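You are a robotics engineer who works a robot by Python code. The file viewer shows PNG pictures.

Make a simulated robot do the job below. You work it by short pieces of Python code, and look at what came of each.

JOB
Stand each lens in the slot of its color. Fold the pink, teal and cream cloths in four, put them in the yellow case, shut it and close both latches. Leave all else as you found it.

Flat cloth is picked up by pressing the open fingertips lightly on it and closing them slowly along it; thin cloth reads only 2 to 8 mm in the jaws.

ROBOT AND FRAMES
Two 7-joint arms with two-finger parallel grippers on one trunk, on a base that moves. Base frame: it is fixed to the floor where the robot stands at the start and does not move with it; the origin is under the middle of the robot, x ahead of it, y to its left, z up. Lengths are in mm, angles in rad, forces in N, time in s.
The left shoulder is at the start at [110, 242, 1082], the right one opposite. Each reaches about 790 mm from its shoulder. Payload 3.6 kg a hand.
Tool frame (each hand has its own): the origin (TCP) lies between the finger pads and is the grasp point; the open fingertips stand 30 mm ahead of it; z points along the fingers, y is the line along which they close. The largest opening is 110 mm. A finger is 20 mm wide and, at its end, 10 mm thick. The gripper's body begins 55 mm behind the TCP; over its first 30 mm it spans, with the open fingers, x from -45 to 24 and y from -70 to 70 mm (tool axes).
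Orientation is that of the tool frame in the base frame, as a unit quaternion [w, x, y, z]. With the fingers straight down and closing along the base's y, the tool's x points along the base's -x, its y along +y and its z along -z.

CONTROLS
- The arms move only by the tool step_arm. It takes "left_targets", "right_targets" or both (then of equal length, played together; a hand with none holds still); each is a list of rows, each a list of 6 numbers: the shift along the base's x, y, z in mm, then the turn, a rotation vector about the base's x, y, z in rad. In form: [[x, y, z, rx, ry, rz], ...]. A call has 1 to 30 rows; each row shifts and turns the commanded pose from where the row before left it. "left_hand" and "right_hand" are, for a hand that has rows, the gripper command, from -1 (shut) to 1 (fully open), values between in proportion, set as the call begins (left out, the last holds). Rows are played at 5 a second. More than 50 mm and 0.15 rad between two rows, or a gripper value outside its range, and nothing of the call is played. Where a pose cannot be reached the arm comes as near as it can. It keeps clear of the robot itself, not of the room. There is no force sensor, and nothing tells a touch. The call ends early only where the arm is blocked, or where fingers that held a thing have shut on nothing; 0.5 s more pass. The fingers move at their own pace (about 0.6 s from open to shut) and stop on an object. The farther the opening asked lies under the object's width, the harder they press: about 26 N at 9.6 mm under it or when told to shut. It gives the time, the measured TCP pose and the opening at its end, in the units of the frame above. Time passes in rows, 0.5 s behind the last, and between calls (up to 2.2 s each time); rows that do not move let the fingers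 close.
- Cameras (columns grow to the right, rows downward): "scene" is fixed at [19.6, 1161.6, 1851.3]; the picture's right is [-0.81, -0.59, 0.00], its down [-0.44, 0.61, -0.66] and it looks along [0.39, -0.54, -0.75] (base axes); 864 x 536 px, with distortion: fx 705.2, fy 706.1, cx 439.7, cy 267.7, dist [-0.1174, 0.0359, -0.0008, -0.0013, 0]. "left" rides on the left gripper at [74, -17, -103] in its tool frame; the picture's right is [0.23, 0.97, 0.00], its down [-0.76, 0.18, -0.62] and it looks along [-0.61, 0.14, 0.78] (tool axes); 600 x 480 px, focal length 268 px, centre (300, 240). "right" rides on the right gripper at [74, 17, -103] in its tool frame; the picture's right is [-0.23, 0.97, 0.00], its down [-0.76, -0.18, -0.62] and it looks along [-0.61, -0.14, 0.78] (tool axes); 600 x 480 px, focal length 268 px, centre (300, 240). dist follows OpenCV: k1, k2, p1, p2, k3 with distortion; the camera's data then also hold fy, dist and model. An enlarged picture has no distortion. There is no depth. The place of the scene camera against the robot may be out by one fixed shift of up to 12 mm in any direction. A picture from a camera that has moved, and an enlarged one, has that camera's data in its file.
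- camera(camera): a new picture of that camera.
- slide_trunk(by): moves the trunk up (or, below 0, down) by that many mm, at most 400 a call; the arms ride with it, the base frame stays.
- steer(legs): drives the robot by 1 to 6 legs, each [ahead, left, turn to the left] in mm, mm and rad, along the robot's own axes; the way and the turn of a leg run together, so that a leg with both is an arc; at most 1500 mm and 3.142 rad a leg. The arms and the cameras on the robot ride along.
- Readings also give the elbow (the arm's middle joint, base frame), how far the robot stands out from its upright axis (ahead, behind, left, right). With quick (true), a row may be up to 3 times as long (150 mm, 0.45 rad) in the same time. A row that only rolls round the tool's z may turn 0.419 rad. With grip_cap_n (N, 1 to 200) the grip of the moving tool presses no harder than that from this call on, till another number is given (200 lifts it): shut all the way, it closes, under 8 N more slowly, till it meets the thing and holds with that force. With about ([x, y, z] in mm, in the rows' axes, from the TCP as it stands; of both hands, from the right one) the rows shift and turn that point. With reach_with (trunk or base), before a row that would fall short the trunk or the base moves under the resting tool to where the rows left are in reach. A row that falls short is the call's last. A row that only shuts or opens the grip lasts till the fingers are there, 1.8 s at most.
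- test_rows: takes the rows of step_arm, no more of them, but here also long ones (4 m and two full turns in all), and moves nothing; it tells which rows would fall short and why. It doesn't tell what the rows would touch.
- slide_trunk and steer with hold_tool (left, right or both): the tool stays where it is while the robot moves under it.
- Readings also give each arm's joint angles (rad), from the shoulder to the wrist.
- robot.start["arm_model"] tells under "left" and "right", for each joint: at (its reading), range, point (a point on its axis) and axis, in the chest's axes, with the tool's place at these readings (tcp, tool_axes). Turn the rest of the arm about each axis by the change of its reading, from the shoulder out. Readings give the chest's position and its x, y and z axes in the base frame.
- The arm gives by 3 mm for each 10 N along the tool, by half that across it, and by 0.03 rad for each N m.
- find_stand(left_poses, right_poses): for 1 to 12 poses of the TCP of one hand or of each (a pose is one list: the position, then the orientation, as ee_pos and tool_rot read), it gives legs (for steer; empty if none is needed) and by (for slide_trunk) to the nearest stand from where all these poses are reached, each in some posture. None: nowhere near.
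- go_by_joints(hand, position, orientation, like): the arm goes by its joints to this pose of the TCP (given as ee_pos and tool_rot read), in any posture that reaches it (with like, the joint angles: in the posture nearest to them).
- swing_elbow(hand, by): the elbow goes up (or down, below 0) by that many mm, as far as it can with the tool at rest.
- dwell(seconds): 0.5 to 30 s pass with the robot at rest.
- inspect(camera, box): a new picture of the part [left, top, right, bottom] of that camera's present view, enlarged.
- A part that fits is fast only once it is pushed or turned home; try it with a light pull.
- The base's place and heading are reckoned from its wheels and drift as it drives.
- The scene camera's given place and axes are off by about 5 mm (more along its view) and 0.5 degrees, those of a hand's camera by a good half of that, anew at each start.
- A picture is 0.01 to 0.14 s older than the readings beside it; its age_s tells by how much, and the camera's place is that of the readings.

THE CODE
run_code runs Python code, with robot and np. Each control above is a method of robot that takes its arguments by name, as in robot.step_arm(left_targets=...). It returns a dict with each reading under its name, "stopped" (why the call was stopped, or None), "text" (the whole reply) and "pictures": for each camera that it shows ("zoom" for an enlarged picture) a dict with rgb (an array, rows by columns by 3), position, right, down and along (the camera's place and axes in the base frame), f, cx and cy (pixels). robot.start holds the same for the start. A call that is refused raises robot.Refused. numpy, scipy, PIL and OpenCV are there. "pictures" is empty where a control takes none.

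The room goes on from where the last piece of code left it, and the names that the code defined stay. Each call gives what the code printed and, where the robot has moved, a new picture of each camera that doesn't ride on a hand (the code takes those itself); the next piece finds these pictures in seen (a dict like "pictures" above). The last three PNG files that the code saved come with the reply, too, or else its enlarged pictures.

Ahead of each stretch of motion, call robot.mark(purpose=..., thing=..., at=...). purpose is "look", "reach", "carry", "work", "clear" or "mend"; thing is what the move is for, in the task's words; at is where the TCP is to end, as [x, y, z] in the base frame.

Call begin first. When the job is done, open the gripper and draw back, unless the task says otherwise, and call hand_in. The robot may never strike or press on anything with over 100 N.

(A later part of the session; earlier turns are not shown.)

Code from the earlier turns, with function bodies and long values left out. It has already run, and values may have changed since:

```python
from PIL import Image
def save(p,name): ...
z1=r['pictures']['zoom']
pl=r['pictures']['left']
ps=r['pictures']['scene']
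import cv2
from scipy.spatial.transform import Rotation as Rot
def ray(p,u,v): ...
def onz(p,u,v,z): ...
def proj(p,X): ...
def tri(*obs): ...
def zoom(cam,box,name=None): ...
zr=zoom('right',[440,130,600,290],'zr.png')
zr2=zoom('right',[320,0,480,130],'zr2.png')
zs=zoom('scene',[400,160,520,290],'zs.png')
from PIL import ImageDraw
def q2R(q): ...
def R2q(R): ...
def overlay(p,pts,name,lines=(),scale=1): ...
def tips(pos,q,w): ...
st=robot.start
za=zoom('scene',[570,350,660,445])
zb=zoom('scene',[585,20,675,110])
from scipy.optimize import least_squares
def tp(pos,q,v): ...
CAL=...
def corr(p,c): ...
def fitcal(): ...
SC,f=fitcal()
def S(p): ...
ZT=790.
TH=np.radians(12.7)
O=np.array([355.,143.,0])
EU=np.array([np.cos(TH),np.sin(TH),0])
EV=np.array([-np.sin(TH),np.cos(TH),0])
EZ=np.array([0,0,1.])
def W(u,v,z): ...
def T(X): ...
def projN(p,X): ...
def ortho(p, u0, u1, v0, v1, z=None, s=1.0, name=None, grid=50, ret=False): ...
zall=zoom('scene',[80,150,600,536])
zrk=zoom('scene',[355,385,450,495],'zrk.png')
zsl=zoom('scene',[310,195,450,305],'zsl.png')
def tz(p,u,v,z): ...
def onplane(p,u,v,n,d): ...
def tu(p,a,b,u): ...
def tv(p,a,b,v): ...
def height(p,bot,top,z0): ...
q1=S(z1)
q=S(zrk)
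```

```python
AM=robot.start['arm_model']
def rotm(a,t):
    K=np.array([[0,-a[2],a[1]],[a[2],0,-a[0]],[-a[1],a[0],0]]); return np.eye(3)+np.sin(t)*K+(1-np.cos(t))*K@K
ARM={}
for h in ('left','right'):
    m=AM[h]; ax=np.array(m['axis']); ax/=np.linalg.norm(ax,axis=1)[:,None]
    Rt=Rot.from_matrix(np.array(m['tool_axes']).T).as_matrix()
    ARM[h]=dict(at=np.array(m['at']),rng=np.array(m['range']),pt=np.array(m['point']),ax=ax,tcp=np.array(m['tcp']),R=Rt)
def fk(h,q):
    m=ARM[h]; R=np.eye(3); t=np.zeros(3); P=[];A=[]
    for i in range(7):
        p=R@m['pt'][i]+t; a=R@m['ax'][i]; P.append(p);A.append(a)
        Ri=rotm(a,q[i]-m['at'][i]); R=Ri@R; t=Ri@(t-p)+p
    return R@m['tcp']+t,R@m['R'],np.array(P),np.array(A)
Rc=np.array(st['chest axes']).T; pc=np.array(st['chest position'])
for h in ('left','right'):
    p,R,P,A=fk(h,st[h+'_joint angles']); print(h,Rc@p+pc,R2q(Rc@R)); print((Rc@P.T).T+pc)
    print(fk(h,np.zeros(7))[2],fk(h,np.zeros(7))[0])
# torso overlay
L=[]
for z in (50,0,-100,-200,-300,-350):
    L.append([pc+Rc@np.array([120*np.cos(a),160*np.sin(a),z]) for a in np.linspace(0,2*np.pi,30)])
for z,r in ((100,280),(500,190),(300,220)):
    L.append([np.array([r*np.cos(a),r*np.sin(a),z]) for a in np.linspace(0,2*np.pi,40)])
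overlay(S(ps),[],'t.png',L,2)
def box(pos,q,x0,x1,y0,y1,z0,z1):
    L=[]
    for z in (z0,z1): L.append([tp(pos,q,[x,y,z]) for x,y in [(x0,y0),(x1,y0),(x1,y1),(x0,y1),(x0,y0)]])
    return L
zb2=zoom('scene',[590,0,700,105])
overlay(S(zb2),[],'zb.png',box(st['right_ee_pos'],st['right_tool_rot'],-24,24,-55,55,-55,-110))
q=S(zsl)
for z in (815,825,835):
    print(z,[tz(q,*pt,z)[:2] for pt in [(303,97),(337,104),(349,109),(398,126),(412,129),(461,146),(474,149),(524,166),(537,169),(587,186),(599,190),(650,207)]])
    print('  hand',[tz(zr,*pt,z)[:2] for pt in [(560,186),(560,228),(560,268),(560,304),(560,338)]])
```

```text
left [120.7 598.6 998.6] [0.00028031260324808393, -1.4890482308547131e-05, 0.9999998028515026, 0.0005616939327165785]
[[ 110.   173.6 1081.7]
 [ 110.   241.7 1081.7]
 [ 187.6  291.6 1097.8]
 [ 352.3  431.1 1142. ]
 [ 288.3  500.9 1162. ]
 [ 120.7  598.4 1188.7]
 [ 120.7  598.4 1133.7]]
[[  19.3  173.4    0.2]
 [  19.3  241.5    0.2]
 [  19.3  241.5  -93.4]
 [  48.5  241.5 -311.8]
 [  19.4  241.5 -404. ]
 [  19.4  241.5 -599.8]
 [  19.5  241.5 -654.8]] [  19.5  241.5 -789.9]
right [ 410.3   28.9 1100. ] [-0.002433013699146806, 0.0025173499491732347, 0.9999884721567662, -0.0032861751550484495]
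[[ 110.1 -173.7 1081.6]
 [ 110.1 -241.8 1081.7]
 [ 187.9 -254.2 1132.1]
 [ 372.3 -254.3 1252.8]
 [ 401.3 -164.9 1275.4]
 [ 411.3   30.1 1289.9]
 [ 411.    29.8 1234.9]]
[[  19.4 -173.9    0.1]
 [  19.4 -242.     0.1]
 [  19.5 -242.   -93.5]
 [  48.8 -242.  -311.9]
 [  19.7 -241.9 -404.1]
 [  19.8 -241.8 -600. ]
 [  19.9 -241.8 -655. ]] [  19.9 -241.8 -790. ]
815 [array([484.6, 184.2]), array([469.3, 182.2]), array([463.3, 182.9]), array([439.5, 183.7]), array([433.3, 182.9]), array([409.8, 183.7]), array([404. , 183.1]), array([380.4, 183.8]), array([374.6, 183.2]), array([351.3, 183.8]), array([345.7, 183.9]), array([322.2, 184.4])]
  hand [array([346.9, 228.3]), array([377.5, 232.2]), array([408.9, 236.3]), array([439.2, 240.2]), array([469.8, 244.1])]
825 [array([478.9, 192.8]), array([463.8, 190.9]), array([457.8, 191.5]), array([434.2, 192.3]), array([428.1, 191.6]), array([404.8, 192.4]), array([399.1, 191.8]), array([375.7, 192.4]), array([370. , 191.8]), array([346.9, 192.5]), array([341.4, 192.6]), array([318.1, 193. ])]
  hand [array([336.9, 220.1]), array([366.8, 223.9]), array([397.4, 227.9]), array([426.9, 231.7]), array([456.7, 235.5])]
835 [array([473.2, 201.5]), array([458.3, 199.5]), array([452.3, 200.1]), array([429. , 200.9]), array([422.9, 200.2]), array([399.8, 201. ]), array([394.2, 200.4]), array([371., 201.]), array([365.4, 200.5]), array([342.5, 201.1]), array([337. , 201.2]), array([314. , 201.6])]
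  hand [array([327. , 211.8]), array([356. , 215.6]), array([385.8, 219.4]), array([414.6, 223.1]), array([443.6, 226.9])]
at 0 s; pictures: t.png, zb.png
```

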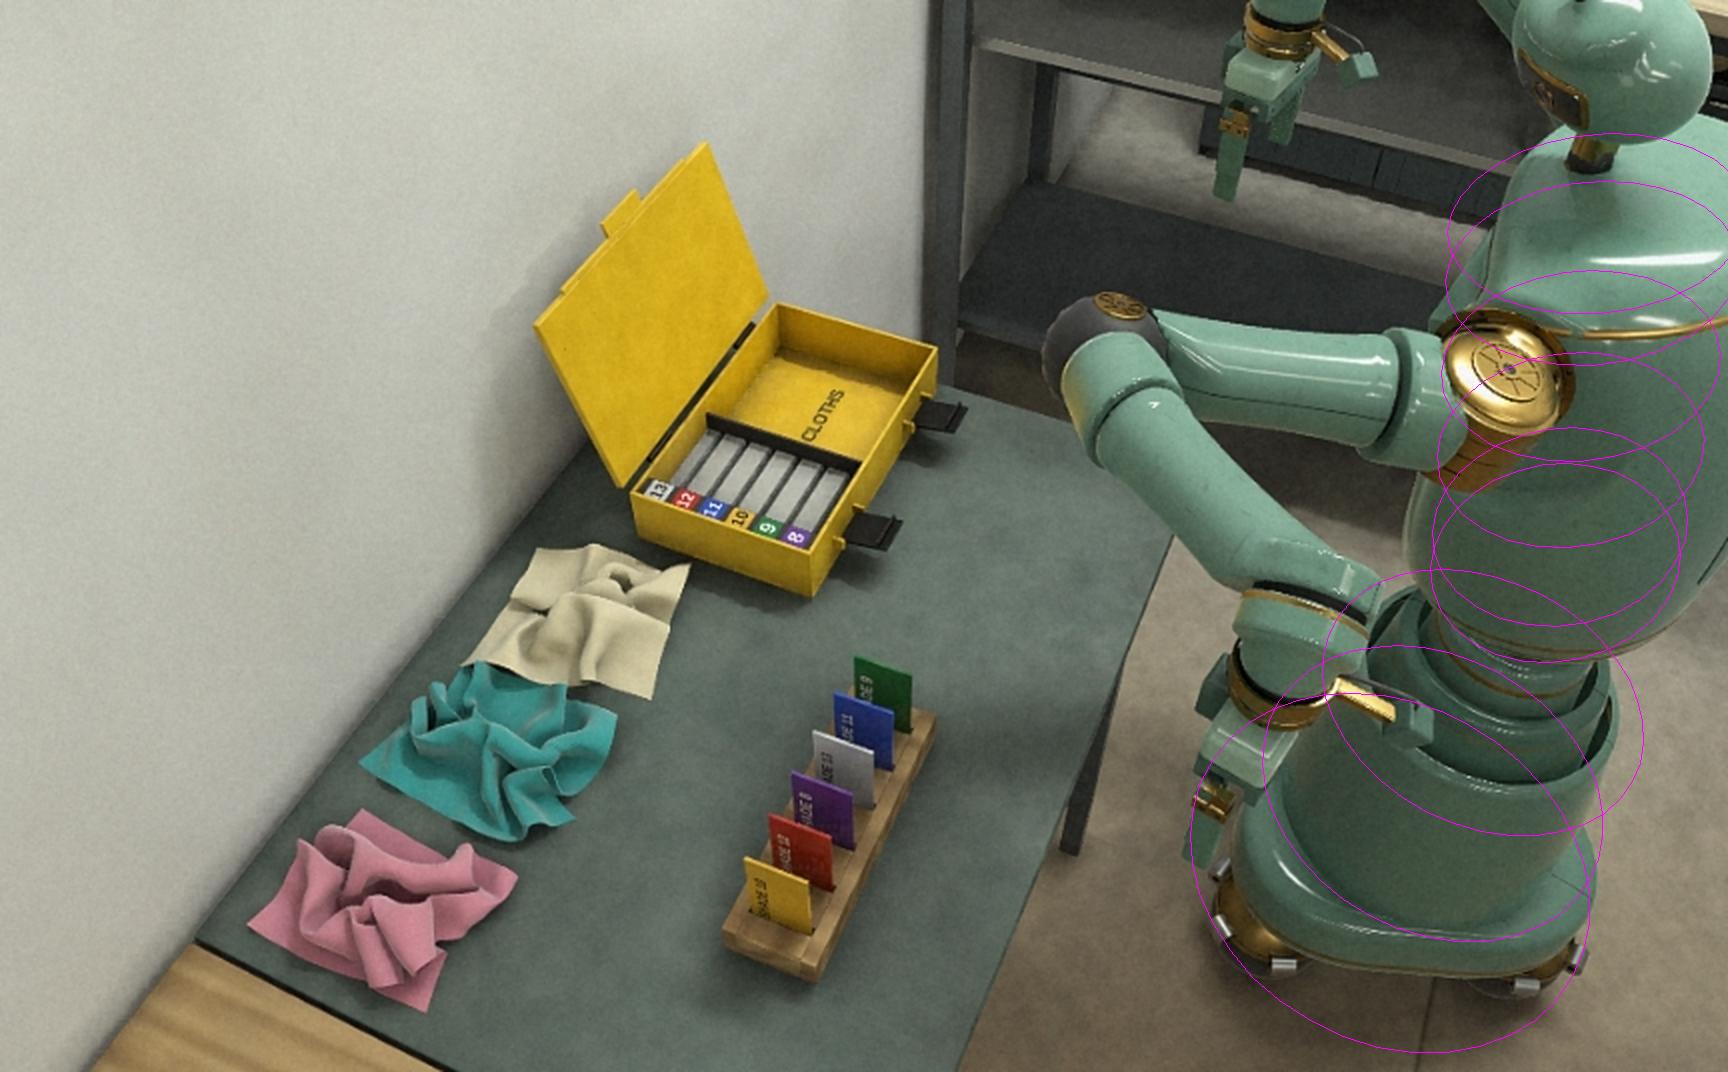

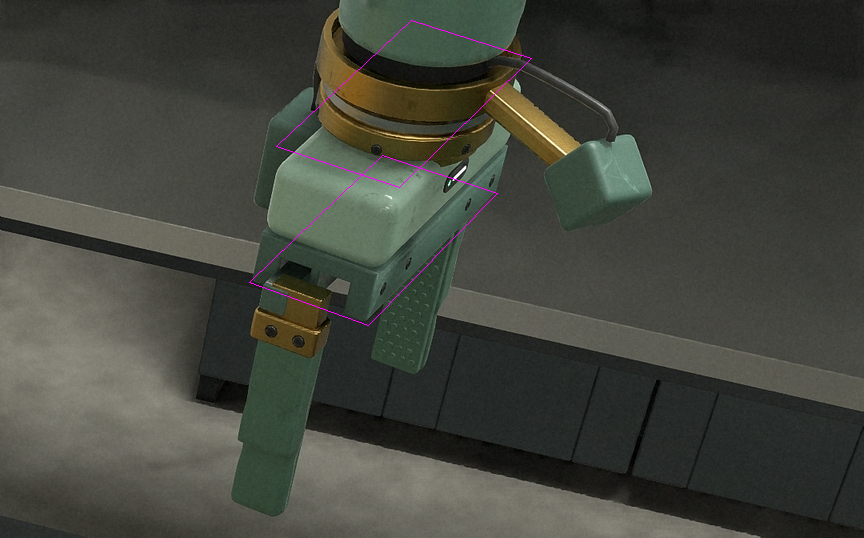

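```python
def ik(h,p,R,q0,it=60,qref=None):
    m=ARM[h]; q=np.array(q0,float); lo=m['rng'][:,0]+0.03; hi=m['rng'][:,1]-0.03
    for k in range(it):
        pp,RR,P,A=fk(h,q)
        e=np.r_[(p-pp)/300,Rot.from_matrix(R@RR.T).as_rotvec()]
        if np.abs(e).max()<1e-3: return q,True
        J=np.vstack([np.cross(A,pp-P).T/300,A.T])
        n=np.linalg.norm(e)
        if n>0.4: e=e*0.4/n
        act=np.ones(7)
        for _ in range(2):
            Ja=J*act; dq=Ja.T@np.linalg.solve(Ja@Ja.T+1e-3*np.eye(6),e)
            bad=((q+dq<lo)|(q+dq>hi))&(act>0)
            if not bad.any(): break
            act[bad]=0
        q=np.clip(q+dq,lo,hi)
    return q,False
Rtab=np.array([EU,EV,EZ]).T
def chest_for(bu,bv,hd,pitch=0.255,hip=736.):
    Rz=Rot.from_euler('z',hd).as_matrix(); Rp=Rot.from_euler('y',pitch).as_matrix()
    return np.array([bu,bv,hip])+Rz@Rp@np.array([0,0,362.]),Rz@Rp   # in table frame
def clear(h,q):
    pp,RR,P,A=fk(h,q); pts=[]
    for a,b,r in ((P[3],P[5],50),(P[5],pp-RR[:,2]*60,55)):
        for t in np.linspace(0,1,5): pts.append((a+(b-a)*t,r))
    pts.append((pp+RR@np.array([85,0,-112]),25))
    c=1e9
    for X,r in pts:
        d=np.abs(X-np.array([0,0,-130]))-np.array([70,100,130]); d1=np.linalg.norm(np.maximum(d,0))-70-r
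        d2=np.linalg.norm(X-np.array([20,0,220]))-100-r
        c=min(c,d1,d2)
    return c
rs=np.random.RandomState(0)
def best_ik(h,pT,RT,ch,n=14,seeds=()):
    pc_,Rc_=ch; p=Rc_.T@(pT-pc_); R=Rc_.T@RT; m=ARM[h]; out=[]
    for k in range(n+len(seeds)):
        q0=seeds[k] if k<len(seeds) else m['rng'][:,0]+(m['rng'][:,1]-m['rng'][:,0])*(0.15+0.7*rs.rand(7))
        q,ok=ik(h,p,R,q0,40)
        if ok:
            mg=np.minimum(q-m['rng'][:,0],m['rng'][:,1]-q); mg[3]=min(q[3]-0.35,mg[3])
            el=Rc_@fk(h,q)[2][3]+pc_
            out.append((min(mg.min()/0.3,clear(h,q)/40,(el[2]-900)/60,1.5),q,el))
    out.sort(key=lambda t:-t[0]); return out
def Rxyz(x=None,y=None,z=None):
    if x is None: x=np.cross(y,z)
    if y is None: y=np.cross(z,x)
    if z is None: z=np.cross(x,y)
    return np.array([x,y,z],float).T
def R_pick(a):   # a: tilt from upright, fingers pointing away from the robot if >0
    a=np.radians(a); return Rxyz(y=np.array([0,1.,0]),z=np.array([np.sin(a),0,-np.cos(a)]))
def R_place(a,b,lean=0): # b=+1: the former bottom goes to +v
    s=np.sign(a); 
    # lens frame: gripped long edge -> up
    Rl=np.array([[0,0,-s],[0,0,0],[0,-b,0]],float).T  # images of u, v, z
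    Rl[:,1]=np.cross(Rl[:,2],Rl[:,0])
    return Rot.from_euler('y',-np.radians(lean)).as_matrix()@Rl@R_pick(a)
import time
t0=time.time()
for h,b in (('left',-1),('left',1),('right',1),('right',-1)):
  for a in (55,-55):
    for bu,bv,hd in ((-215,400,0),(-215,300,0),(-215,200,0),(-215,300,0.4),(-215,450,-0.4)):
        ch=chest_for(bu,bv,hd); sc=[]
        for v in (445,650):
            R=R_pick(a); tip=np.array([143+14 if a>0 else 195-14,v,865.]); o=best_ik(h,tip-R[:,2]*30,R,ch,6); sc.append(o[0][0] if o else -9)
        for u in (317,463):
            R=R_place(a,b); tip=np.array([u,245,840.]); o=best_ik(h,tip-R[:,2]*30,R,ch,6); sc.append(o[0][0] if o else -9)
        print(h,b,a,(bu,bv,hd),np.array(sc))
print(time.time()-t0)
```

```text
left -1 55 (-215, 400, 0) [-9.  -9.   1.5 -9. ]
left -1 55 (-215, 300, 0) [-9.  -9.   1.4  0.5]
left -1 55 (-215, 200, 0) [-9.  -9.   0.8  1.1]
left -1 55 (-215, 300, 0.4) [-9.  -9.   0.3 -9. ]
left -1 55 (-215, 450, -0.4) [-9.  -9.   0.6  0.8]
left -1 -55 (-215, 400, 0) [-9.  -9.   1.4 -9. ]
left -1 -55 (-215, 300, 0) [-9.   0.4  1.5  0.5]
left -1 -55 (-215, 200, 0) [-9.   0.6  1.5  1.5]
left -1 -55 (-215, 300, 0.4) [-9.  -9.   0.3 -9. ]
left -1 -55 (-215, 450, -0.4) [-9.   0.6  1.   1. ]
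left 1 55 (-215, 400, 0) [-9 -9 -9 -9]
left 1 55 (-215, 300, 0) [-9 -9 -9 -9]
left 1 55 (-215, 200, 0) [-9.  -9.   0.9 -9. ]
left 1 55 (-215, 300, 0.4) [-9 -9 -9 -9]
left 1 55 (-215, 450, -0.4) [-9 -9 -9 -9]
left 1 -55 (-215, 400, 0) [-9.   0.2 -9.  -9. ]
left 1 -55 (-215, 300, 0) [-9.   0.6 -9.  -9. ]
left 1 -55 (-215, 200, 0) [-9.   0.2  0.9 -9. ]
left 1 -55 (-215, 300, 0.4) [-9 -9 -9 -9]
left 1 -55 (-215, 450, -0.4) [ 0.8  0.4 -9.  -9. ]
right 1 55 (-215, 400, 0) [-3.  -9.   1.5  1.5]
right 1 55 (-215, 300, 0) [-9.  -9.   1.5  1.5]
right 1 55 (-215, 200, 0) [-9.  -9.   0.4  0.4]
right 1 55 (-215, 300, 0.4) [-1.8 -9.   1.3  0.9]
right 1 55 (-215, 450, -0.4) [-3.  -9.   1.5 -9. ]
right 1 -55 (-215, 400, 0) [ 0.3 -9.   1.4  1.3]
right 1 -55 (-215, 300, 0) [-9.  -9.   1.5  1.4]
right 1 -55 (-215, 200, 0) [-9.  -9.  -0.8  0.7]
right 1 -55 (-215, 300, 0.4) [ 0.8 -9.   1.3  1.2]
right 1 -55 (-215, 450, -0.4) [-9.  -9.   0.2 -9. ]
right -1 55 (-215, 400, 0) [-3. -9. -9. -9.]
right -1 55 (-215, 300, 0) [-9. -9.  1. -9.]
right -1 55 (-215, 200, 0) [-9 -9 -9 -9]
right -1 55 (-215, 300, 0.4) [-0.8 -9.   1.5  1.2]
right -1 55 (-215, 450, -0.4) [-2.2 -9.   0.4 -9. ]
right -1 -55 (-215, 400, 0) [ 0.3 -9.  -9.  -9. ]
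right -1 -55 (-215, 300, 0) [-9.  -9.   0.7 -9. ]
right -1 -55 (-215, 200, 0) [-9 -9 -9 -9]
right -1 -55 (-215, 300, 0.4) [ 1.5 -9.   1.4  0.2]
right -1 -55 (-215, 450, -0.4) [-9.  -9.   0.3 -9. ]
6.2335920333862305
at 0 s; pictures: none, as the robot has not moved
```

```python
t0=time.time(); res=[]
h='right'
for b in (1,-1):
 for a in (50,60):
  for hd in (0.6,0.8,1.0,1.2):
   for bu in (-230,-290):
    for bv in (150,220,290):
        ch=chest_for(bu,bv,hd); sc=[]
        for v in (445,650):
            R=R_pick(a); tip=np.array([143+14,v,865.]); o=best_ik(h,tip-R[:,2]*30,R,ch,5); sc.append(o[0][0] if o else -9)
        if min(sc)<0: continue
        for u in (317,463):
            R=R_place(a,b); tip=np.array([u,245,840.]); o=best_ik(h,tip-R[:,2]*30,R,ch,5); sc.append(o[0][0] if o else -9)
        res.append((min(sc),b,a,hd,bu,bv,np.array(sc)))
res.sort(key=lambda t:-t[0])
for r in res[:30]: print(r)
print(time.time()-t0)
```

```text
(np.float64(0.32887397814970465), 1, 50, 1.0, -230, 150, array([0.8, 0.3, 0.6, 1.4]))
(np.float64(0.29948474099595374), 1, 60, 1.2, -290, 150, array([0.7, 0.3, 1. , 1.5]))
(np.float64(0.2410263960713562), -1, 50, 1.0, -290, 150, array([1.1, 0.6, 0.2, 1.2]))
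(np.float64(0.2287509052048768), 1, 60, 0.8, -290, 220, array([0.8, 0.2, 1.5, 1.5]))
(np.float64(0.13403538597378695), -1, 60, 1.0, -290, 150, array([0.1, 0.1, 1.4, 1.5]))
(np.float64(0.10068488206389208), 1, 50, 1.2, -290, 150, array([0.1, 0.1, 0.9, 1.5]))
(np.float64(0.09999999999999935), 1, 50, 1.0, -230, 220, array([0.4, 0.1, 0.8, 1.5]))
(np.float64(0.009676154436760953), 1, 60, 0.6, -290, 290, array([0.1, 0. , 1.5, 1.5]))
5.4799723625183105
at 0 s; pictures: none, as the robot has not moved
```

```python
def chest2(bu,bv,hd,dz):
    z=1086.4+dz
    if z>=1098: return chest_for(bu,bv,hd,0,z-362)
    return chest_for(bu,bv,hd,np.arccos((z-736)/362))
# vectorised IK
def rotmB(a,t):
    K=np.zeros(a.shape[:-1]+(3,3)); K[...,0,1]=-a[...,2];K[...,0,2]=a[...,1];K[...,1,0]=a[...,2];K[...,1,2]=-a[...,0];K[...,2,0]=-a[...,1];K[...,2,1]=a[...,0]
    return np.eye(3)+np.sin(t)[:,None,None]*K+(1-np.cos(t))[:,None,None]*(K@K)
def fkB(h,Q):
    m=ARM[h]; N=len(Q); R=np.tile(np.eye(3),(N,1,1)); t=np.zeros((N,3)); P=[];A=[]
    for i in range(7):
        p=R@m['pt'][i]+t; a=R@m['ax'][i]; P.append(p);A.append(a)
        Ri=rotmB(a,Q[:,i]-m['at'][i]); R=Ri@R; t=(Ri@(t-p)[...,None])[...,0]+p
    return R@m['tcp']+t,R@m['R'],np.stack(P,1),np.stack(A,1)
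def ikB(h,p,R,Q,it=40,mg=0.15):
    m=ARM[h]; lo=m['rng'][:,0]+mg; hi=m['rng'][:,1]-mg; lo=lo.copy(); lo[3]=0.35; Q=np.clip(Q,lo,hi)
    for k in range(it):
        pp,RR,P,A=fkB(h,Q)
        e=np.c_[(p-pp)/300,Rot.from_matrix(R@RR.transpose(0,2,1)).as_rotvec()]
        n=np.linalg.norm(e,axis=1); 
        if k==it-1: break
        e=e*np.minimum(1,0.5/np.maximum(n,1e-9))[:,None]
        J=np.concatenate([np.cross(A,pp[:,None]-P)/300,A],2).transpose(0,2,1)
        act=np.ones_like(Q)
        for _ in range(2):
            Ja=J*act[:,None]; dq=(Ja.transpose(0,2,1)@np.linalg.solve(Ja@Ja.transpose(0,2,1)+2e-3*np.eye(6),e[...,None]))[...,0]
            act=act*~((Q+dq<lo)|(Q+dq>hi))
        Q=np.clip(Q+dq,lo,hi)
    return Q,n<0.006,pp,RR,P
def clearB(pp,RR,P):
    pts=[]
    for a,b,r in ((P[:,3],P[:,5],50),(P[:,5],pp-RR[:,:,2]*60,55)):
        for t in np.linspace(0,1,4): pts.append((a+(b-a)*t,r))
    pts.append((pp+RR@np.array([85,0,-112.]),25)); c=np.full(len(pp),1e9)
    for X,r in pts:
        d=np.abs(X-np.array([0,0,-130]))-np.array([60,95,130]); d1=np.linalg.norm(np.maximum(d,0),axis=1)-70-r
        c=np.minimum(c,np.minimum(d1,np.linalg.norm(X-np.array([20,0,220]),axis=1)-100-r))
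    return c
def feas(h,chs,pT,RT,n=12,mg=0.15):
    m=ARM[h]; pc_=np.array([c[0] for c in chs]); Rc_=np.array([c[1] for c in chs])
    p=((pT-pc_)[:,None]@Rc_)[:,0]; R=Rc_.transpose(0,2,1)@RT
    p=np.repeat(p,n,0); R=np.repeat(R,n,0)
    Q=m['rng'][:,0]+(m['rng'][:,1]-m['rng'][:,0])*(0.1+0.8*rs.rand(len(p),7))
    Q,ok,pp,RR,P=ikB(h,p,R,Q,30,mg)
    el=(np.repeat(Rc_,n,0)@P[:,3,:,None])[...,0]+np.repeat(pc_,n,0)
    ok&=(clearB(pp,RR,P)>10)&((el[:,2]>900)|(el[:,0]<-70))
    return ok.reshape(-1,n),Q.reshape(-1,n,7)
t0=time.time()
G=[(bu,bv,hd,dz) for bu in (-200,-260,-320) for bv in range(100,701,100) for hd in (-1.2,-0.9,-0.6,-0.3,0,0.3,0.6,0.9,1.2) for dz in (-50,0,120,220) if not (bu>-260 and (bv<220 or bv>630))]
OUT={}
for h in ('right','left'):
  for a in (45,-45):
    g=list(G)
    tests=[(np.array([157 if a>0 else 181,v,865.]),R_pick(a)) for v in (650,445)]
    for tip,R in tests:
        if not g: break
        ok,_=feas(h,[chest2(*x) for x in g],tip-R[:,2]*30,R,10); g=[x for x,o in zip(g,ok.any(1)) if o]
    for b in (1,-1):
        g2=list(g)
        for u,ln in ((463,10),(317,0)):
            if not g2: break
            R=R_place(a,b,ln); ok,_=feas(h,[chest2(*x) for x in g2],np.array([u,245,845.])-R[:,2]*30,R,16); g2=[x for x,o in zip(g2,ok.any(1)) if o]
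        print(h,a,b,len(g),g2)
print(time.time()-t0)
```

```text
0, 0.9, 0), (-320, 400, 1.2, 0), (-320, 500, 0.3, -50), (-320, 500, 0.6, -50), (-320, 500, 0.6, 0), (-320, 600, 0.3, -50)]
right -45 -1 140 [(-200, 300, 0.9, 0), (-200, 300, 1.2, 120), (-200, 300, 1.2, 220), (-200, 400, 0.3, 0), (-200, 400, 0.6, 0), (-200, 400, 0.9, 120), (-200, 400, 0.9, 220), (-200, 400, 1.2, 120), (-200, 400, 1.2, 220), (-200, 500, 0, -50), (-200, 500, 0.3, 0), (-200, 500, 0.6, 0), (-200, 500, 0.6, 120), (-200, 500, 0.6, 220), (-200, 500, 0.9, 120), (-200, 500, 0.9, 220), (-200, 500, 1.2, 120), (-200, 500, 1.2, 220), (-200, 600, 0, 0), (-200, 600, 0.3, 120), (-200, 600, 0.6, 0), (-200, 600, 0.6, 120), (-200, 600, 0.6, 220), (-200, 600, 0.9, 0), (-200, 600, 0.9, 120), (-200, 600, 0.9, 220), (-200, 600, 1.2, 120), (-200, 600, 1.2, 220), (-260, 100, 0.9, -50), (-260, 100, 1.2, -50), (-260, 200, 0.6, -50), (-260, 200, 0.9, -50), (-260, 200, 1.2, -50), (-260, 200, 1.2, 0), (-260, 300, 0.6, -50), (-260, 300, 0.9, 0), (-260, 300, 1.2, 0), (-260, 300, 1.2, 120), (-260, 400, 0.6, 0), (-260, 400, 0.9, 0), (-260, 400, 0.9, 120), (-260, 400, 1.2, -50), (-260, 400, 1.2, 0), (-260, 400, 1.2, 120), (-260, 400, 1.2, 220), (-260, 500, 0.3, 0), (-260, 500, 0.6, 0), (-260, 500, 0.6, 120), (-260, 500, 0.9, 0), (-260, 500, 0.9, 120), (-260, 500, 0.9, 220), (-260, 500, 1.2, -50), (-260, 500, 1.2, 0), (-260, 500, 1.2, 120), (-260, 500, 1.2, 220), (-260, 600, 0.3, -50), (-260, 600, 0.6, -50), (-260, 600, 0.6, 0), (-260, 600, 0.6, 120), (-260, 600, 0.9, 0), (-260, 600, 0.9, 120), (-260, 600, 0.9, 220), (-260, 600, 1.2, -50), (-260, 600, 1.2, 0), (-260, 600, 1.2, 120), (-260, 600, 1.2, 220), (-260, 700, 0.3, -50), (-260, 700, 0.3, 0), (-260, 700, 0.6, 0), (-260, 700, 0.6, 120), (-260, 700, 0.9, 0), (-260, 700, 0.9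, 120), (-260, 700, 1.2, -50), (-260, 700, 1.2, 0), (-260, 700, 1.2, 120), (-260, 700, 1.2, 220), (-320, 100, 1.2, -50), (-320, 200, 0.9, -50), (-320, 200, 1.2, -50), (-320, 200, 1.2, 0), (-320, 300, 0.6, -50), (-320, 300, 0.9, -50), (-320, 300, 0.9, 0), (-320, 300, 1.2, -50), (-320, 300, 1.2, 0), (-320, 400, 0.3, -50), (-320, 400, 0.6, -50), (-320, 400, 0.6, 0), (-320, 400, 0.9, -50), (-320, 400, 0.9, 0), (-320, 400, 1.2, -50), (-320, 400, 1.2, 0), (-320, 400, 1.2, 120), (-320, 500, 0.3, -50), (-320, 500, 0.6, -50), (-320, 500, 0.6, 0), (-320, 500, 0.9, -50), (-320, 500, 0.9, 0), (-320, 500, 0.9, 120), (-320, 500, 1.2, -50), (-320, 500, 1.2, 0), (-320, 500, 1.2, 120), (-320, 600, 0.3, -50), (-320, 600, 0.6, -50), (-320, 600, 0.6, 0), (-320, 600, 0.9, -50), (-320, 600, 0.9, 0), (-320, 600, 0.9, 120), (-320, 600, 1.2, -50), (-320, 600, 1.2, 0), (-320, 600, 1.2, 120), (-320, 700, 0.3, -50), (-320, 700, 0.6, -50), (-320, 700, 0.6, 0), (-320, 700, 0.9, -50), (-320, 700, 0.9, 0), (-320, 700, 1.2, 0)]
left 45 1 171 [(-200, 300, -1.2, 220), (-260, 100, -1.2, 0), (-260, 100, -1.2, 120), (-260, 100, -1.2, 220), (-260, 100, -0.9, 0), (-260, 100, -0.9, 120), (-260, 100, -0.9, 220), (-260, 200, -1.2, 220), (-320, 100, -1.2, 0), (-320, 100, -1.2, 120), (-320, 100, -0.9, -50), (-320, 100, -0.9, 0)]
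left 45 -1 171 [(-200, 300, -1.2, 220), (-200, 300, -0.9, 220), (-200, 300, -0.6, 220), (-260, 100, -1.2, 0), (-260, 100, -1.2, 120), (-260, 100, -1.2, 220), (-260, 100, -0.9, -50), (-260, 100, -0.9, 0), (-260, 100, -0.9, 120), (-260, 200, -1.2, -50), (-260, 200, -1.2, 220), (-260, 200, -0.9, 220), (-260, 300, -1.2, 220), (-260, 300, -0.9, 220), (-260, 400, -1.2, 220), (-260, 400, -0.9, 220), (-260, 500, -1.2, 220), (-320, 100, -1.2, 0), (-320, 100, -0.9, -50), (-320, 100, -0.9, 0)]
left -45 1 202 [(-200, 300, -1.2, 0), (-200, 300, -1.2, 120), (-200, 300, -1.2, 220), (-200, 300, -0.9, 0), (-200, 300, -0.9, 120), (-200, 400, -1.2, -50), (-200, 400, -1.2, 0), (-200, 400, -1.2, 120), (-200, 400, -0.9, 0), (-200, 500, -1.2, 0), (-260, 100, -0.9, 0), (-260, 100, -0.9, 120), (-260, 100, -0.6, 0), (-260, 100, -0.3, -50), (-260, 100, -0.3, 0), (-260, 200, -1.2, 0), (-260, 200, -1.2, 120), (-260, 200, -1.2, 220), (-260, 200, -0.9, 0), (-260, 200, -0.9, 120), (-260, 200, -0.6, -50), (-260, 200, -0.3, -50), (-260, 300, -1.2, -50), (-260, 300, -1.2, 0), (-260, 300, -1.2, 120), (-260, 300, -0.9, -50), (-260, 300, -0.9, 0), (-260, 300, -0.6, -50), (-260, 300, -0.6, 0), (-260, 400, -1.2, -50), (-260, 400, -1.2, 0), (-260, 400, -0.9, 0), (-260, 500, -1.2, -50), (-260, 500, -1.2, 0), (-260, 600, -1.2, -50), (-320, 100, -0.6, -50), (-320, 100, -0.6, 0), (-320, 100, -0.3, -50), (-320, 100, 0, -50), (-320, 200, -1.2, 120), (-320, 200, -0.9, -50), (-320, 200, -0.9, 0), (-320, 200, -0.6, 0), (-320, 300, -1.2, -50), (-320, 300, -1.2, 0), (-320, 300, -0.9, -50), (-320, 300, -0.9, 0), (-320, 400, -1.2, -50), (-320, 400, -1.2, 0), (-320, 400, -0.9, -50), (-320, 400, -0.6, -50), (-320, 500, -1.2, -50), (-320, 500, -0.9, -50), (-320, 600, -1.2, -50)]
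left -45 -1 202 [(-200, 300, -1.2, -50), (-200, 300, -1.2, 0), (-200, 300, -1.2, 120), (-200, 300, -1.2, 220), (-200, 300, -0.9, 120), (-200, 300, -0.9, 220), (-200, 300, -0.6, 0), (-200, 300, -0.6, 120), (-200, 300, -0.6, 220), (-200, 300, -0.3, 0), (-200, 300, -0.3, 120), (-200, 300, 0, 0), (-200, 400, -1.2, 120), (-200, 400, -1.2, 220), (-200, 400, -0.9, 120), (-200, 400, -0.9, 220), (-200, 400, -0.6, 0), (-200, 400, -0.6, 120), (-200, 400, -0.3, 0), (-200, 500, -1.2, 120), (-200, 500, -1.2, 220), (-200, 500, -0.9, 0), (-200, 500, -0.9, 120), (-200, 500, -0.9, 220), (-200, 500, -0.6, 0), (-200, 500, -0.6, 120), (-200, 500, -0.3, 0), (-200, 500, 0, -50), (-200, 600, -1.2, 0), (-200, 600, -1.2, 120), (-200, 600, -1.2, 220), (-200, 600, -0.9, 0), (-200, 600, -0.9, 120), (-200, 600, -0.6, 0), (-260, 100, -0.9, 0), (-260, 100, -0.9, 120), (-260, 100, -0.6, -50), (-260, 100, -0.6, 0), (-260, 100, -0.6, 120), (-260, 100, -0.3, -50), (-260, 100, -0.3, 0), (-260, 100, 0, 0), (-260, 200, -1.2, 0), (-260, 200, -1.2, 120), (-260, 200, -1.2, 220), (-260, 200, -0.9, -50), (-260, 200, -0.9, 0), (-260, 200, -0.9, 120), (-260, 200, -0.9, 220), (-260, 200, -0.6, -50), (-260, 200, -0.6, 0), (-260, 200, -0.6, 120), (-260, 200, -0.3, -50), (-260, 200, -0.3, 0), (-260, 300, -1.2, -50), (-260, 300, -1.2, 0), (-260, 300, -1.2, 120), (-260, 300, -1.2, 220), (-260, 300, -0.9, 0), (-260, 300, -0.9, 120), (-260, 300, -0.9, 220), (-260, 300, -0.6, 0), (-260, 300, -0.6, 120), (-260, 400, -1.2, -50), (-260, 400, -1.2, 0), (-260, 400, -1.2, 120), (-260, 400, -1.2, 220), (-260, 400, -0.9, 0), (-260, 400, -0.9, 120), (-260, 400, -0.9, 220), (-260, 400, -0.6, 0), (-260, 400, -0.3, 0), (-260, 500, -1.2, 0), (-260, 500, -1.2, 120), (-260, 500, -1.2, 220), (-260, 500, -0.9, 0), (-260, 500, -0.9, 120), (-260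, 500, -0.6, -50), (-260, 500, -0.6, 0), (-260, 600, -1.2, -50), (-260, 600, -1.2, 0), (-260, 600, -1.2, 120), (-260, 600, -0.9, 0), (-260, 600, -0.6, -50), (-260, 600, -0.6, 0), (-260, 600, -0.3, -50), (-260, 700, -1.2, -50), (-260, 700, -1.2, 0), (-260, 700, -0.9, 0), (-260, 700, -0.6, -50), (-320, 100, -0.6, -50), (-320, 100, -0.6, 0), (-320, 100, -0.3, -50), (-320, 100, -0.3, 0), (-320, 100, 0, -50), (-320, 200, -1.2, 120), (-320, 200, -0.9, -50), (-320, 200, -0.9, 0), (-320, 200, -0.9, 120), (-320, 200, -0.6, 0), (-320, 200, -0.3, -50), (-320, 200, -0.3, 0), (-320, 300, -1.2, -50), (-320, 300, -1.2, 0), (-320, 300, -1.2, 120), (-320, 300, -0.9, -50), (-320, 300, -0.9, 0), (-320, 300, -0.9, 120), (-320, 300, -0.6, -50), (-320, 300, -0.6, 0), (-320, 300, -0.3, -50), (-320, 300, 0, -50), (-320, 400, -1.2, 0), (-320, 400, -1.2, 120), (-320, 400, -0.9, -50), (-320, 400, -0.9, 0), (-320, 400, -0.6, -50), (-320, 400, -0.6, 0), (-320, 400, -0.3, -50), (-320, 500, -1.2, -50), (-320, 500, -1.2, 0), (-320, 500, -1.2, 120), (-320, 500, -0.9, -50), (-320, 500, -0.9, 0), (-320, 500, -0.6, -50), (-320, 500, -0.6, 0), (-320, 500, -0.3, -50), (-320, 600, -1.2, -50), (-320, 600, -1.2, 0), (-320, 600, -0.9, -50), (-320, 600, -0.9, 0), (-320, 600, -0.6, -50), (-320, 600, -0.3, -50), (-320, 700, -1.2, -50), (-320, 700, -1.2, 0), (-320, 700, -0.9, -50), (-320, 700, -0.6, -50)]
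6.748087644577026
at 0 s; pictures: none, as the robot has not moved
```

```python
FL=np.diag([-1.,-1,1])
G=[(bu,bv,hd,dz) for bu in (-250,-290) for bv in range(200,651,50) for hd in (-0.9,-0.75,-0.6,-0.45,-0.3,0,0.3,0.45,0.6,0.75,0.9) for dz in (-30,0)]
for h,b in (('right',1),('left',-1)):
  for a in (-55,-62):
   for F,fn in ((np.eye(3),'cam up at pick'),(FL,'cam up at place')):
    g=list(G)
    tests=[(np.array([181,v,z]),R_pick(a)@F) for v in (650,445) for z in (865,910)]+[(np.array([u,245,z]),R_place(a,b,ln)@F) for u,ln,z in ((463,8,845),(317,0,835),(434,0,835),(434,0,920))]
    for tip,R in tests:
        if not g: break
        ok,_=feas(h,[chest2(*x) for x in g],tip-R[:,2]*30,R,24,0.3); g=[x for x,o in zip(g,ok.any(1)) if o]
    print(h,a,fn,len(g),[x for x in g if abs(x[2])<=0.75][:28])
```

```text
right -55 cam up at pick 73 [(-250, 300, 0.75, 0), (-250, 350, 0.75, -30), (-250, 350, 0.75, 0), (-250, 400, 0.45, -30), (-250, 400, 0.6, -30), (-250, 400, 0.6, 0), (-250, 400, 0.75, -30), (-250, 400, 0.75, 0), (-250, 450, 0.3, -30), (-250, 450, 0.45, -30), (-250, 450, 0.45, 0), (-250, 450, 0.6, -30), (-250, 450, 0.6, 0), (-250, 450, 0.75, 0), (-250, 500, 0.3, -30), (-250, 500, 0.45, -30), (-250, 500, 0.6, -30), (-250, 500, 0.6, 0), (-250, 500, 0.75, 0), (-250, 550, 0.3, -30), (-250, 550, 0.45, -30), (-250, 550, 0.75, 0), (-250, 600, 0.6, -30), (-250, 600, 0.6, 0), (-250, 600, 0.75, -30), (-250, 600, 0.75, 0), (-250, 650, 0.6, -30), (-290, 300, 0.6, -30)]
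right -55 cam up at place 104 [(-250, 300, 0.75, 0), (-250, 350, 0.6, 0), (-250, 350, 0.75, -30), (-250, 350, 0.75, 0), (-250, 400, 0.45, -30), (-250, 400, 0.45, 0), (-250, 400, 0.6, -30), (-250, 400, 0.75, -30), (-250, 400, 0.75, 0), (-250, 450, 0.3, -30), (-250, 450, 0.45, -30), (-250, 450, 0.45, 0), (-250, 450, 0.6, -30), (-250, 450, 0.6, 0), (-250, 450, 0.75, 0), (-250, 500, 0.3, -30), (-250, 500, 0.3, 0), (-250, 500, 0.45, -30), (-250, 500, 0.45, 0), (-250, 500, 0.6, -30), (-250, 500, 0.6, 0), (-250, 500, 0.75, 0), (-250, 550, 0.3, -30), (-250, 550, 0.3, 0), (-250, 550, 0.45, -30), (-250, 550, 0.45, 0), (-250, 550, 0.6, -30), (-250, 550, 0.6, 0)]
right -62 cam up at pick 74 [(-250, 350, 0.75, 0), (-250, 400, 0.6, -30), (-250, 400, 0.6, 0), (-250, 400, 0.75, -30), (-250, 400, 0.75, 0), (-250, 450, 0.3, -30), (-250, 450, 0.45, -30), (-250, 450, 0.6, -30), (-250, 450, 0.6, 0), (-250, 450, 0.75, -30), (-250, 450, 0.75, 0), (-250, 500, 0.3, -30), (-250, 500, 0.45, -30), (-250, 500, 0.6, -30), (-250, 500, 0.75, -30), (-250, 500, 0.75, 0), (-250, 550, 0.3, -30), (-250, 550, 0.75, -30), (-250, 550, 0.75, 0), (-250, 600, 0.6, -30), (-250, 600, 0.6, 0), (-250, 600, 0.75, -30), (-250, 600, 0.75, 0), (-250, 650, 0.45, -30), (-250, 650, 0.45, 0), (-250, 650, 0.6, -30), (-250, 650, 0.6, 0), (-250, 650, 0.75, -30)]
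right -62 cam up at place 114 [(-250, 300, 0.75, 0), (-250, 350, 0.6, 0), (-250, 350, 0.75, 0), (-250, 400, 0.6, -30), (-250, 400, 0.6, 0), (-250, 400, 0.75, -30), (-250, 400, 0.75, 0), (-250, 450, 0.3, -30), (-250, 450, 0.45, -30), (-250, 450, 0.45, 0), (-250, 450, 0.6, -30), (-250, 450, 0.6, 0), (-250, 450, 0.75, -30), (-250, 450, 0.75, 0), (-250, 500, 0.3, -30), (-250, 500, 0.3, 0), (-250, 500, 0.45, -30), (-250, 500, 0.45, 0), (-250, 500, 0.6, -30), (-250, 500, 0.6, 0), (-250, 500, 0.75, -30), (-250, 500, 0.75, 0), (-250, 550, 0.3, -30), (-250, 550, 0.3, 0), (-250, 550, 0.45, -30), (-250, 550, 0.45, 0), (-250, 550, 0.6, -30), (-250, 550, 0.6, 0)]
left -55 cam up at pick 86 [(-250, 200, -0.75, 0), (-250, 200, -0.6, 0), (-250, 200, -0.45, 0), (-250, 250, -0.75, 0), (-250, 250, -0.6, 0), (-250, 300, -0.75, 0), (-250, 300, -0.6, 0), (-250, 350, -0.75, 0), (-250, 400, -0.75, 0), (-250, 400, -0.6, 0), (-250, 400, -0.45, -30), (-250, 400, -0.45, 0), (-250, 450, -0.75, 0), (-250, 450, -0.6, -30), (-250, 450, -0.6, 0), (-250, 500, -0.75, -30), (-250, 500, -0.75, 0), (-250, 500, -0.6, -30), (-250, 500, -0.6, 0), (-250, 550, -0.75, 0), (-250, 550, -0.3, -30), (-250, 600, -0.75, 0), (-250, 600, -0.6, -30), (-250, 600, -0.6, 0), (-250, 600, -0.45, -30), (-250, 650, -0.75, 0), (-250, 650, -0.6, -30), (-250, 650, -0.45, -30)]
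left -55 cam up at place 142 [(-250, 200, -0.75, 0), (-250, 200, -0.6, 0), (-250, 200, -0.45, 0), (-250, 200, -0.3, -30), (-250, 200, -0.3, 0), (-250, 200, 0, 0), (-250, 250, -0.75, 0), (-250, 250, -0.6, 0), (-250, 250, -0.45, 0), (-250, 250, -0.3, -30), (-250, 250, -0.3, 0), (-250, 300, -0.75, 0), (-250, 300, -0.6, 0), (-250, 300, -0.45, 0), (-250, 300, -0.3, -30), (-250, 300, -0.3, 0), (-250, 300, 0, -30), (-250, 350, -0.75, 0), (-250, 350, -0.6, 0), (-250, 350, -0.45, 0), (-250, 350, -0.3, -30), (-250, 350, -0.3, 0), (-250, 350, 0, -30), (-250, 400, -0.75, 0), (-250, 400, -0.6, 0), (-250, 400, -0.45, -30), (-250, 400, -0.45, 0), (-250, 400, -0.3, -30)]
left -62 cam up at pick 84 [(-250, 200, -0.75, 0), (-250, 200, -0.6, 0), (-250, 200, -0.45, 0), (-250, 250, -0.75, 0), (-250, 250, -0.6, 0), (-250, 300, -0.75, 0), (-250, 300, -0.6, 0), (-250, 350, -0.75, 0), (-250, 350, -0.3, -30), (-250, 400, -0.75, 0), (-250, 400, -0.45, -30), (-250, 450, -0.75, 0), (-250, 450, -0.6, -30), (-250, 450, -0.6, 0), (-250, 500, -0.75, -30), (-250, 500, -0.75, 0), (-250, 500, -0.6, -30), (-250, 500, -0.6, 0), (-250, 550, -0.75, -30), (-250, 550, -0.75, 0), (-250, 550, -0.3, -30), (-250, 600, -0.75, -30), (-250, 600, -0.75, 0), (-250, 600, -0.6, -30), (-250, 600, -0.45, -30), (-250, 650, -0.75, -30), (-250, 650, -0.75, 0), (-250, 650, -0.6, -30)]
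left -62 cam up at place 135 [(-250, 200, -0.75, 0), (-250, 200, -0.6, 0), (-250, 200, -0.45, 0), (-250, 200, -0.3, -30), (-250, 200, -0.3, 0), (-250, 200, 0, -30), (-250, 250, -0.75, 0), (-250, 250, -0.6, 0), (-250, 250, -0.45, 0), (-250, 250, -0.3, -30), (-250, 250, -0.3, 0), (-250, 300, -0.75, 0), (-250, 300, -0.6, 0), (-250, 300, -0.45, 0), (-250, 300, -0.3, -30), (-250, 300, -0.3, 0), (-250, 350, -0.75, 0), (-250, 350, -0.6, 0), (-250, 350, -0.45, -30), (-250, 350, -0.45, 0), (-250, 350, -0.3, 0), (-250, 400, -0.75, 0), (-250, 400, -0.6, 0), (-250, 400, -0.45, -30), (-250, 400, -0.45, 0), (-250, 400, -0.3, -30), (-250, 400, -0.3, 0), (-250, 450, -0.75, 0)]
at 0 s; pictures: none, as the robot has not moved
```

```python
from scipy.spatial.transform import Slerp, RotationSpline
from scipy.interpolate import PchipInterpolator
LAST=dict(st)
def upd(r):
    for k in r:
        if k not in('pictures',): LAST[k]=r[k]
    return r
def pose(h): return np.array(LAST[h+'_ee_pos'],float),q2R(LAST[h+'_tool_rot'])
def poseT(h):
    p,R=pose(h); return T(p),Rtab.T@R
def rows_between(poses):
    out=[]
    for (p0,R0),(p1,R1) in zip(poses[:-1],poses[1:]):
        out.append([float(x) for x in np.r_[p1-p0,Rot.from_matrix(R1@R0.T).as_rotvec()]])
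    return out
def tipP(tip,R): return np.asarray(tip,float)-R[:,2]*30,R
def virt(stand):
    # table pose -> present base frame, as if the robot stood at 'stand'
    bu,bv,hd=stand; x,y,th=LAST['robot x, y, heading']
    Rv=Rot.from_euler('z',th-hd).as_matrix()
    return lambda p,R:(Rv@(np.asarray(p)-[bu,bv,0])+[x,y,0],Rv@R)
A=-60
for F,fn in ((FL,'camup place'),(np.eye(3),'camup pick')):
  for stand in ((-260,450,0.6),(-260,480,0.45),(-260,430,0.75)):
    f=virt(stand); Rp=R_pick(A)@F
    seq=[tipP([200,445,950],Rp),tipP([181,445,870],Rp),tipP([181,445,915],Rp),tipP([346,245,900],R_place(A,1)@F),tipP([346,245,835],R_place(A,1)@F),tipP([346,245,900],R_place(A,1)@F),
         tipP([200,650,950],Rp),tipP([181,650,870],Rp),tipP([181,650,970],Rp),tipP([440,245,920],R_place(A,1,8)@F),tipP([460,245,845],R_place(A,1,8)@F)]
    r=robot.test_rows(right_targets=rows_between([pose('right')]+[f(*s) for s in seq]))
    print(fn,stand,r['text'])
print(r.keys())
```

```text
camup place (-260, 450, 0.6) right hand would fall short: row 1, 2, 3, 4 (row 1: joint 7 at its end (1 is at the shoulder); short by 214.0 mm and 1.693 rad; another posture of the arm reaches the last pose; with reach_with the robot looks for a place from which the rows are in reach)
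camup place (-260, 480, 0.45) right hand would fall short: row 1, 2, 3, 4 (row 1: joint 7 at its end (1 is at the shoulder); short by 199.0 mm and 1.833 rad; another posture of the arm reaches the last pose; with reach_with the robot looks for a place from which the rows are in reach)
camup place (-260, 430, 0.75) right hand would fall short: row 1, 2, 3, 4 (row 1: joint 7 at its end (1 is at the shoulder); short by 232.0 mm and 1.553 rad; another posture of the arm reaches the last pose; with reach_with the robot looks for a place from which the rows are in reach)
camup pick (-260, 450, 0.6) right hand would fall short: row 4, 5, 6, 7, 10, 11 (row 4: joint 7 at its end (1 is at the shoulder); short by 211.0 mm and 1.71 rad; another posture of the arm reaches the last pose; with reach_with the robot looks for a place from which the rows are in reach)
camup pick (-260, 480, 0.45) right hand would fall short: row 4, 5, 6, 7, 10, 11 (row 4: joint 7 at its end (1 is at the shoulder); short by 223.0 mm and 1.85 rad; another posture of the arm reaches the last pose; with reach_with the robot looks for a place from which the rows are in reach)
camup pick (-260, 430, 0.75) right hand would fall short: row 4, 5, 6, 7, 10, 11 (row 4: joint 7 at its end (1 is at the shoulder); short by 207.0 mm and 1.693 rad; another posture of the arm reaches the last pose; with reach_with the robot looks for a place from which the rows are in reach)
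dict_keys(['stopped', 'text', 'right hand would fall short', 'pictures'])
at 0 s; pictures: scene
```

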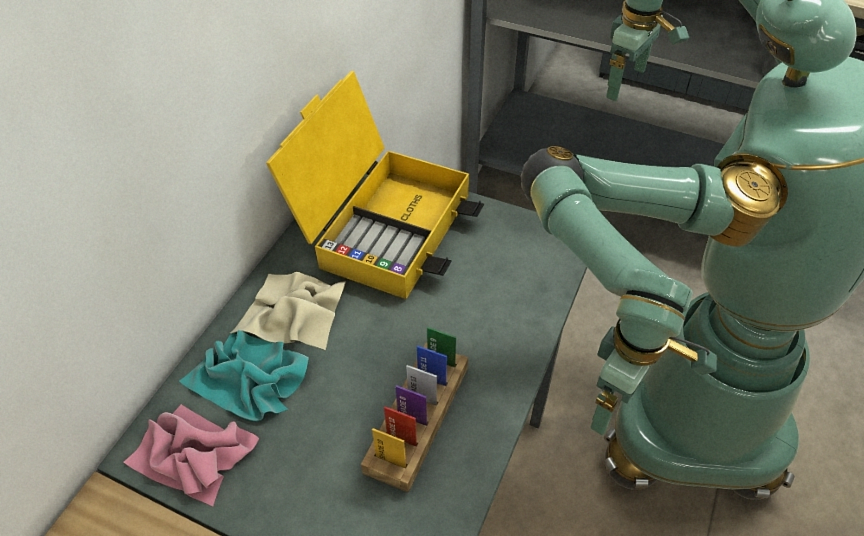

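```python
np.set_printoptions(precision=2,suppress=True,linewidth=170)
ch=chest2(-260,450,0.6,0)
for F,fn in ((FL,'camup place'),(np.eye(3),'camup pick')):
    print(fn); Rp=R_pick(A)@F
    for nm,(p,R) in dict(p445=tipP([181,445,870],Rp),p650=tipP([181,650,870],Rp),s8=tipP([317,245,835],R_place(A,1)@F),s13=tipP([460,245,845],R_place(A,1,8)@F)).items():
        ok,Q=feas('right',[ch],p,R,200,0.15); Q=Q[0][ok[0]]
        for sg in (-1,1):
            Qs=Q[np.sign(Q[:,5])==sg]
            if len(Qs)==0: continue
            Qs=Qs[np.argsort(Qs[:,2])]
            for q in Qs[[0,len(Qs)//2,-1]]: print('  ',nm,q,'elbow',(ch[1]@fk('right',q)[2][3]+ch[0]).round())
```

```text
camup place
   p445 [ 2.18  0.94 -2.42  1.71 -1.05  1.87  0.33] elbow [ 263.  223. 1131.]
   p445 [ 1.03  0.97 -0.81  1.71 -2.02  2.64  0.36] elbow [230. 194. 958.]
   p445 [-1.    2.17  0.79  1.71 -1.1   1.9   0.35] elbow [ 263.  217. 1122.]
   p650 [ 2.03  0.28 -2.42  1.14 -2.57 -1.91 -1.64] elbow [ 256.  427. 1124.]
   p650 [ 2.03  0.29 -2.4   1.14 -2.58 -1.91 -1.63] elbow [ 256.  426. 1123.]
   p650 [ 1.98  0.33 -2.29  1.14 -2.67 -1.92 -1.56] elbow [ 261.  416. 1111.]
   p650 [ 2.03  0.28 -2.42  1.14 -0.66  1.91  0.28] elbow [ 256.  427. 1124.]
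   p650 [ 1.57  0.45 -1.44  1.14 -1.56  2.22  0.57] elbow [ 264.  383. 1010.]
   p650 [ 1.32  0.36 -0.95  1.14 -2.19  2.62  0.43] elbow [241. 393. 952.]
   s8 [ 2.73  2.16 -2.2   1.9   2.31 -2.    2.76] elbow [ 54.  42. 949.]
   s8 [-0.29  0.93  0.91  1.9   2.33 -2.14  2.84] elbow [ 57.  54. 928.]
   s8 [ 2.71  0.55  2.19  1.9  -1.87 -1.15  0.64] elbow [ 214.  258. 1266.]
   s8 [ 2.81  2.2  -2.22  1.9  -2.24  2.09 -1.75] elbow [ 56.  50. 935.]
   s8 [-0.24  0.9   0.9   1.9  -2.36  2.21 -1.82] elbow [ 59.  61. 918.]
   s8 [2.37 0.36 2.06 1.9  0.82 1.58 2.82] elbow [ 249.  342. 1216.]
   s13 [ 2.45  1.63 -2.3   1.37  2.43 -1.39  2.16] elbow [ 155.   62. 1068.]
   s13 [ 0.21  1.22  0.36  1.37  2.19 -1.82  2.43] elbow [154.  81. 982.]
   s13 [ 2.55  0.67  2.4   1.37 -1.91 -1.23  0.94] elbow [ 240.  244. 1220.]
   s13 [ 2.55  1.64 -2.39  1.37 -1.51  1.4  -1.77] elbow [ 155.   62. 1065.]
   s13 [ 0.06  1.84 -0.34  1.37 -0.86  1.07 -1.93] elbow [ 173.   86. 1149.]
   s13 [ 2.57  0.69  2.42  1.37  0.52  1.21 -2.85] elbow [ 238.  239. 1221.]
camup pick
   p445 [ 2.18  0.94 -2.42  1.71 -1.05  1.87 -2.82] elbow [ 263.  223. 1131.]
   p445 [ 1.13  1.02 -0.95  1.71 -1.88  2.51 -2.73] elbow [236. 189. 976.]
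   p445 [-1.    2.17  0.79  1.71 -1.1   1.9  -2.79] elbow [ 263.  217. 1122.]
   p650 [ 2.03  0.28 -2.42  1.14 -2.57 -1.91  1.5 ] elbow [ 256.  427. 1124.]
   p650 [ 2.03  0.28 -2.41  1.14 -2.57 -1.91  1.5 ] elbow [ 256.  427. 1124.]
   p650 [ 1.98  0.33 -2.28  1.14 -2.68 -1.92  1.59] elbow [ 262.  415. 1109.]
   p650 [ 2.    0.32 -2.33  1.14 -0.74  1.91 -2.82] elbow [ 260.  419. 1115.]
   p650 [ 1.52  0.44 -1.35  1.14 -1.66  2.27 -2.58] elbow [261. 383. 999.]
   p650 [ 1.3   0.35 -0.9   1.14 -2.27  2.68 -2.75] elbow [238. 395. 948.]
   s8 [ 2.82  2.2  -2.22  1.9   2.32 -2.09 -0.33] elbow [ 56.  50. 934.]
   s8 [-0.08  2.37 -0.89  1.9  -2.47 -0.85 -2.21] elbow [ 169.  167. 1272.]
   s8 [ 2.77  0.59  2.21  1.9  -1.96 -1.08 -2.47] elbow [ 207.  243. 1271.]
   s8 [ 2.82  2.2  -2.22  1.9  -2.24  2.09  1.39] elbow [ 56.  50. 934.]
   s8 [-0.08  2.38 -0.89  1.9   0.24  0.85  0.48] elbow [ 170.  169. 1273.]
   s8 [2.73 0.56 2.2  1.9  0.63 1.13 0.04] elbow [ 212.  254. 1268.]
   s13 [ 2.57  1.64 -2.41  1.37  2.42 -1.4  -0.97] elbow [ 155.   62. 1065.]
   s13 [-0.03  1.39  0.36  1.37  2.31 -1.57 -0.86] elbow [ 153.   65. 1030.]
   s13 [ 2.57  0.69  2.41  1.37 -1.95 -1.21 -2.19] elbow [ 238.  239. 1221.]
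   s13 [ 2.56  1.64 -2.41  1.37 -1.52  1.4   1.37] elbow [ 155.   62. 1065.]
   s13 [-0.05  1.93 -0.36  1.37 -0.65  1.02  1.11] elbow [ 180.  100. 1170.]
   s13 [2.57 0.69 2.41 1.37 0.52 1.21 0.29] elbow [ 239.  239. 1220.]
at 0 s; pictures: none, as the robot has not moved
```

```python
def Rz_(d): return Rot.from_euler('z',np.radians(d)).as_matrix()
F=FL; Rp=R_pick(A)@F
for stand in ((-260,450,0.6),(-260,480,0.45),(-260,520,0.5),(-250,470,0.5),(-270,430,0.5),(-250,540,0.35)):
    f=virt(stand)
    seq=[tipP([190,600,1020],R_pick(-25)@Rz_(120)),tipP([200,445,950],Rp),tipP([181,445,870],Rp),tipP([181,445,915],Rp),tipP([317,245,900],R_place(A,1)@F),tipP([317,245,835],R_place(A,1)@F),tipP([317,245,900],R_place(A,1)@F),
         tipP([200,650,950],Rp),tipP([181,650,870],Rp),tipP([181,650,970],Rp),tipP([440,245,920],R_place(A,1,8)@F),tipP([460,245,845],R_place(A,1,8)@F)]
    r=robot.test_rows(right_targets=rows_between([pose('right')]+[f(*s) for s in seq]))
    print(stand,r['text'])
```

```text
(-260, 450, 0.6) every row is in reach
(-260, 480, 0.45) every row is in reach
(-260, 520, 0.5) every row is in reach
(-250, 470, 0.5) every row is in reach
(-270, 430, 0.5) every row is in reach
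(-250, 540, 0.35) every row is in reach
at 0 s; pictures: scene
```

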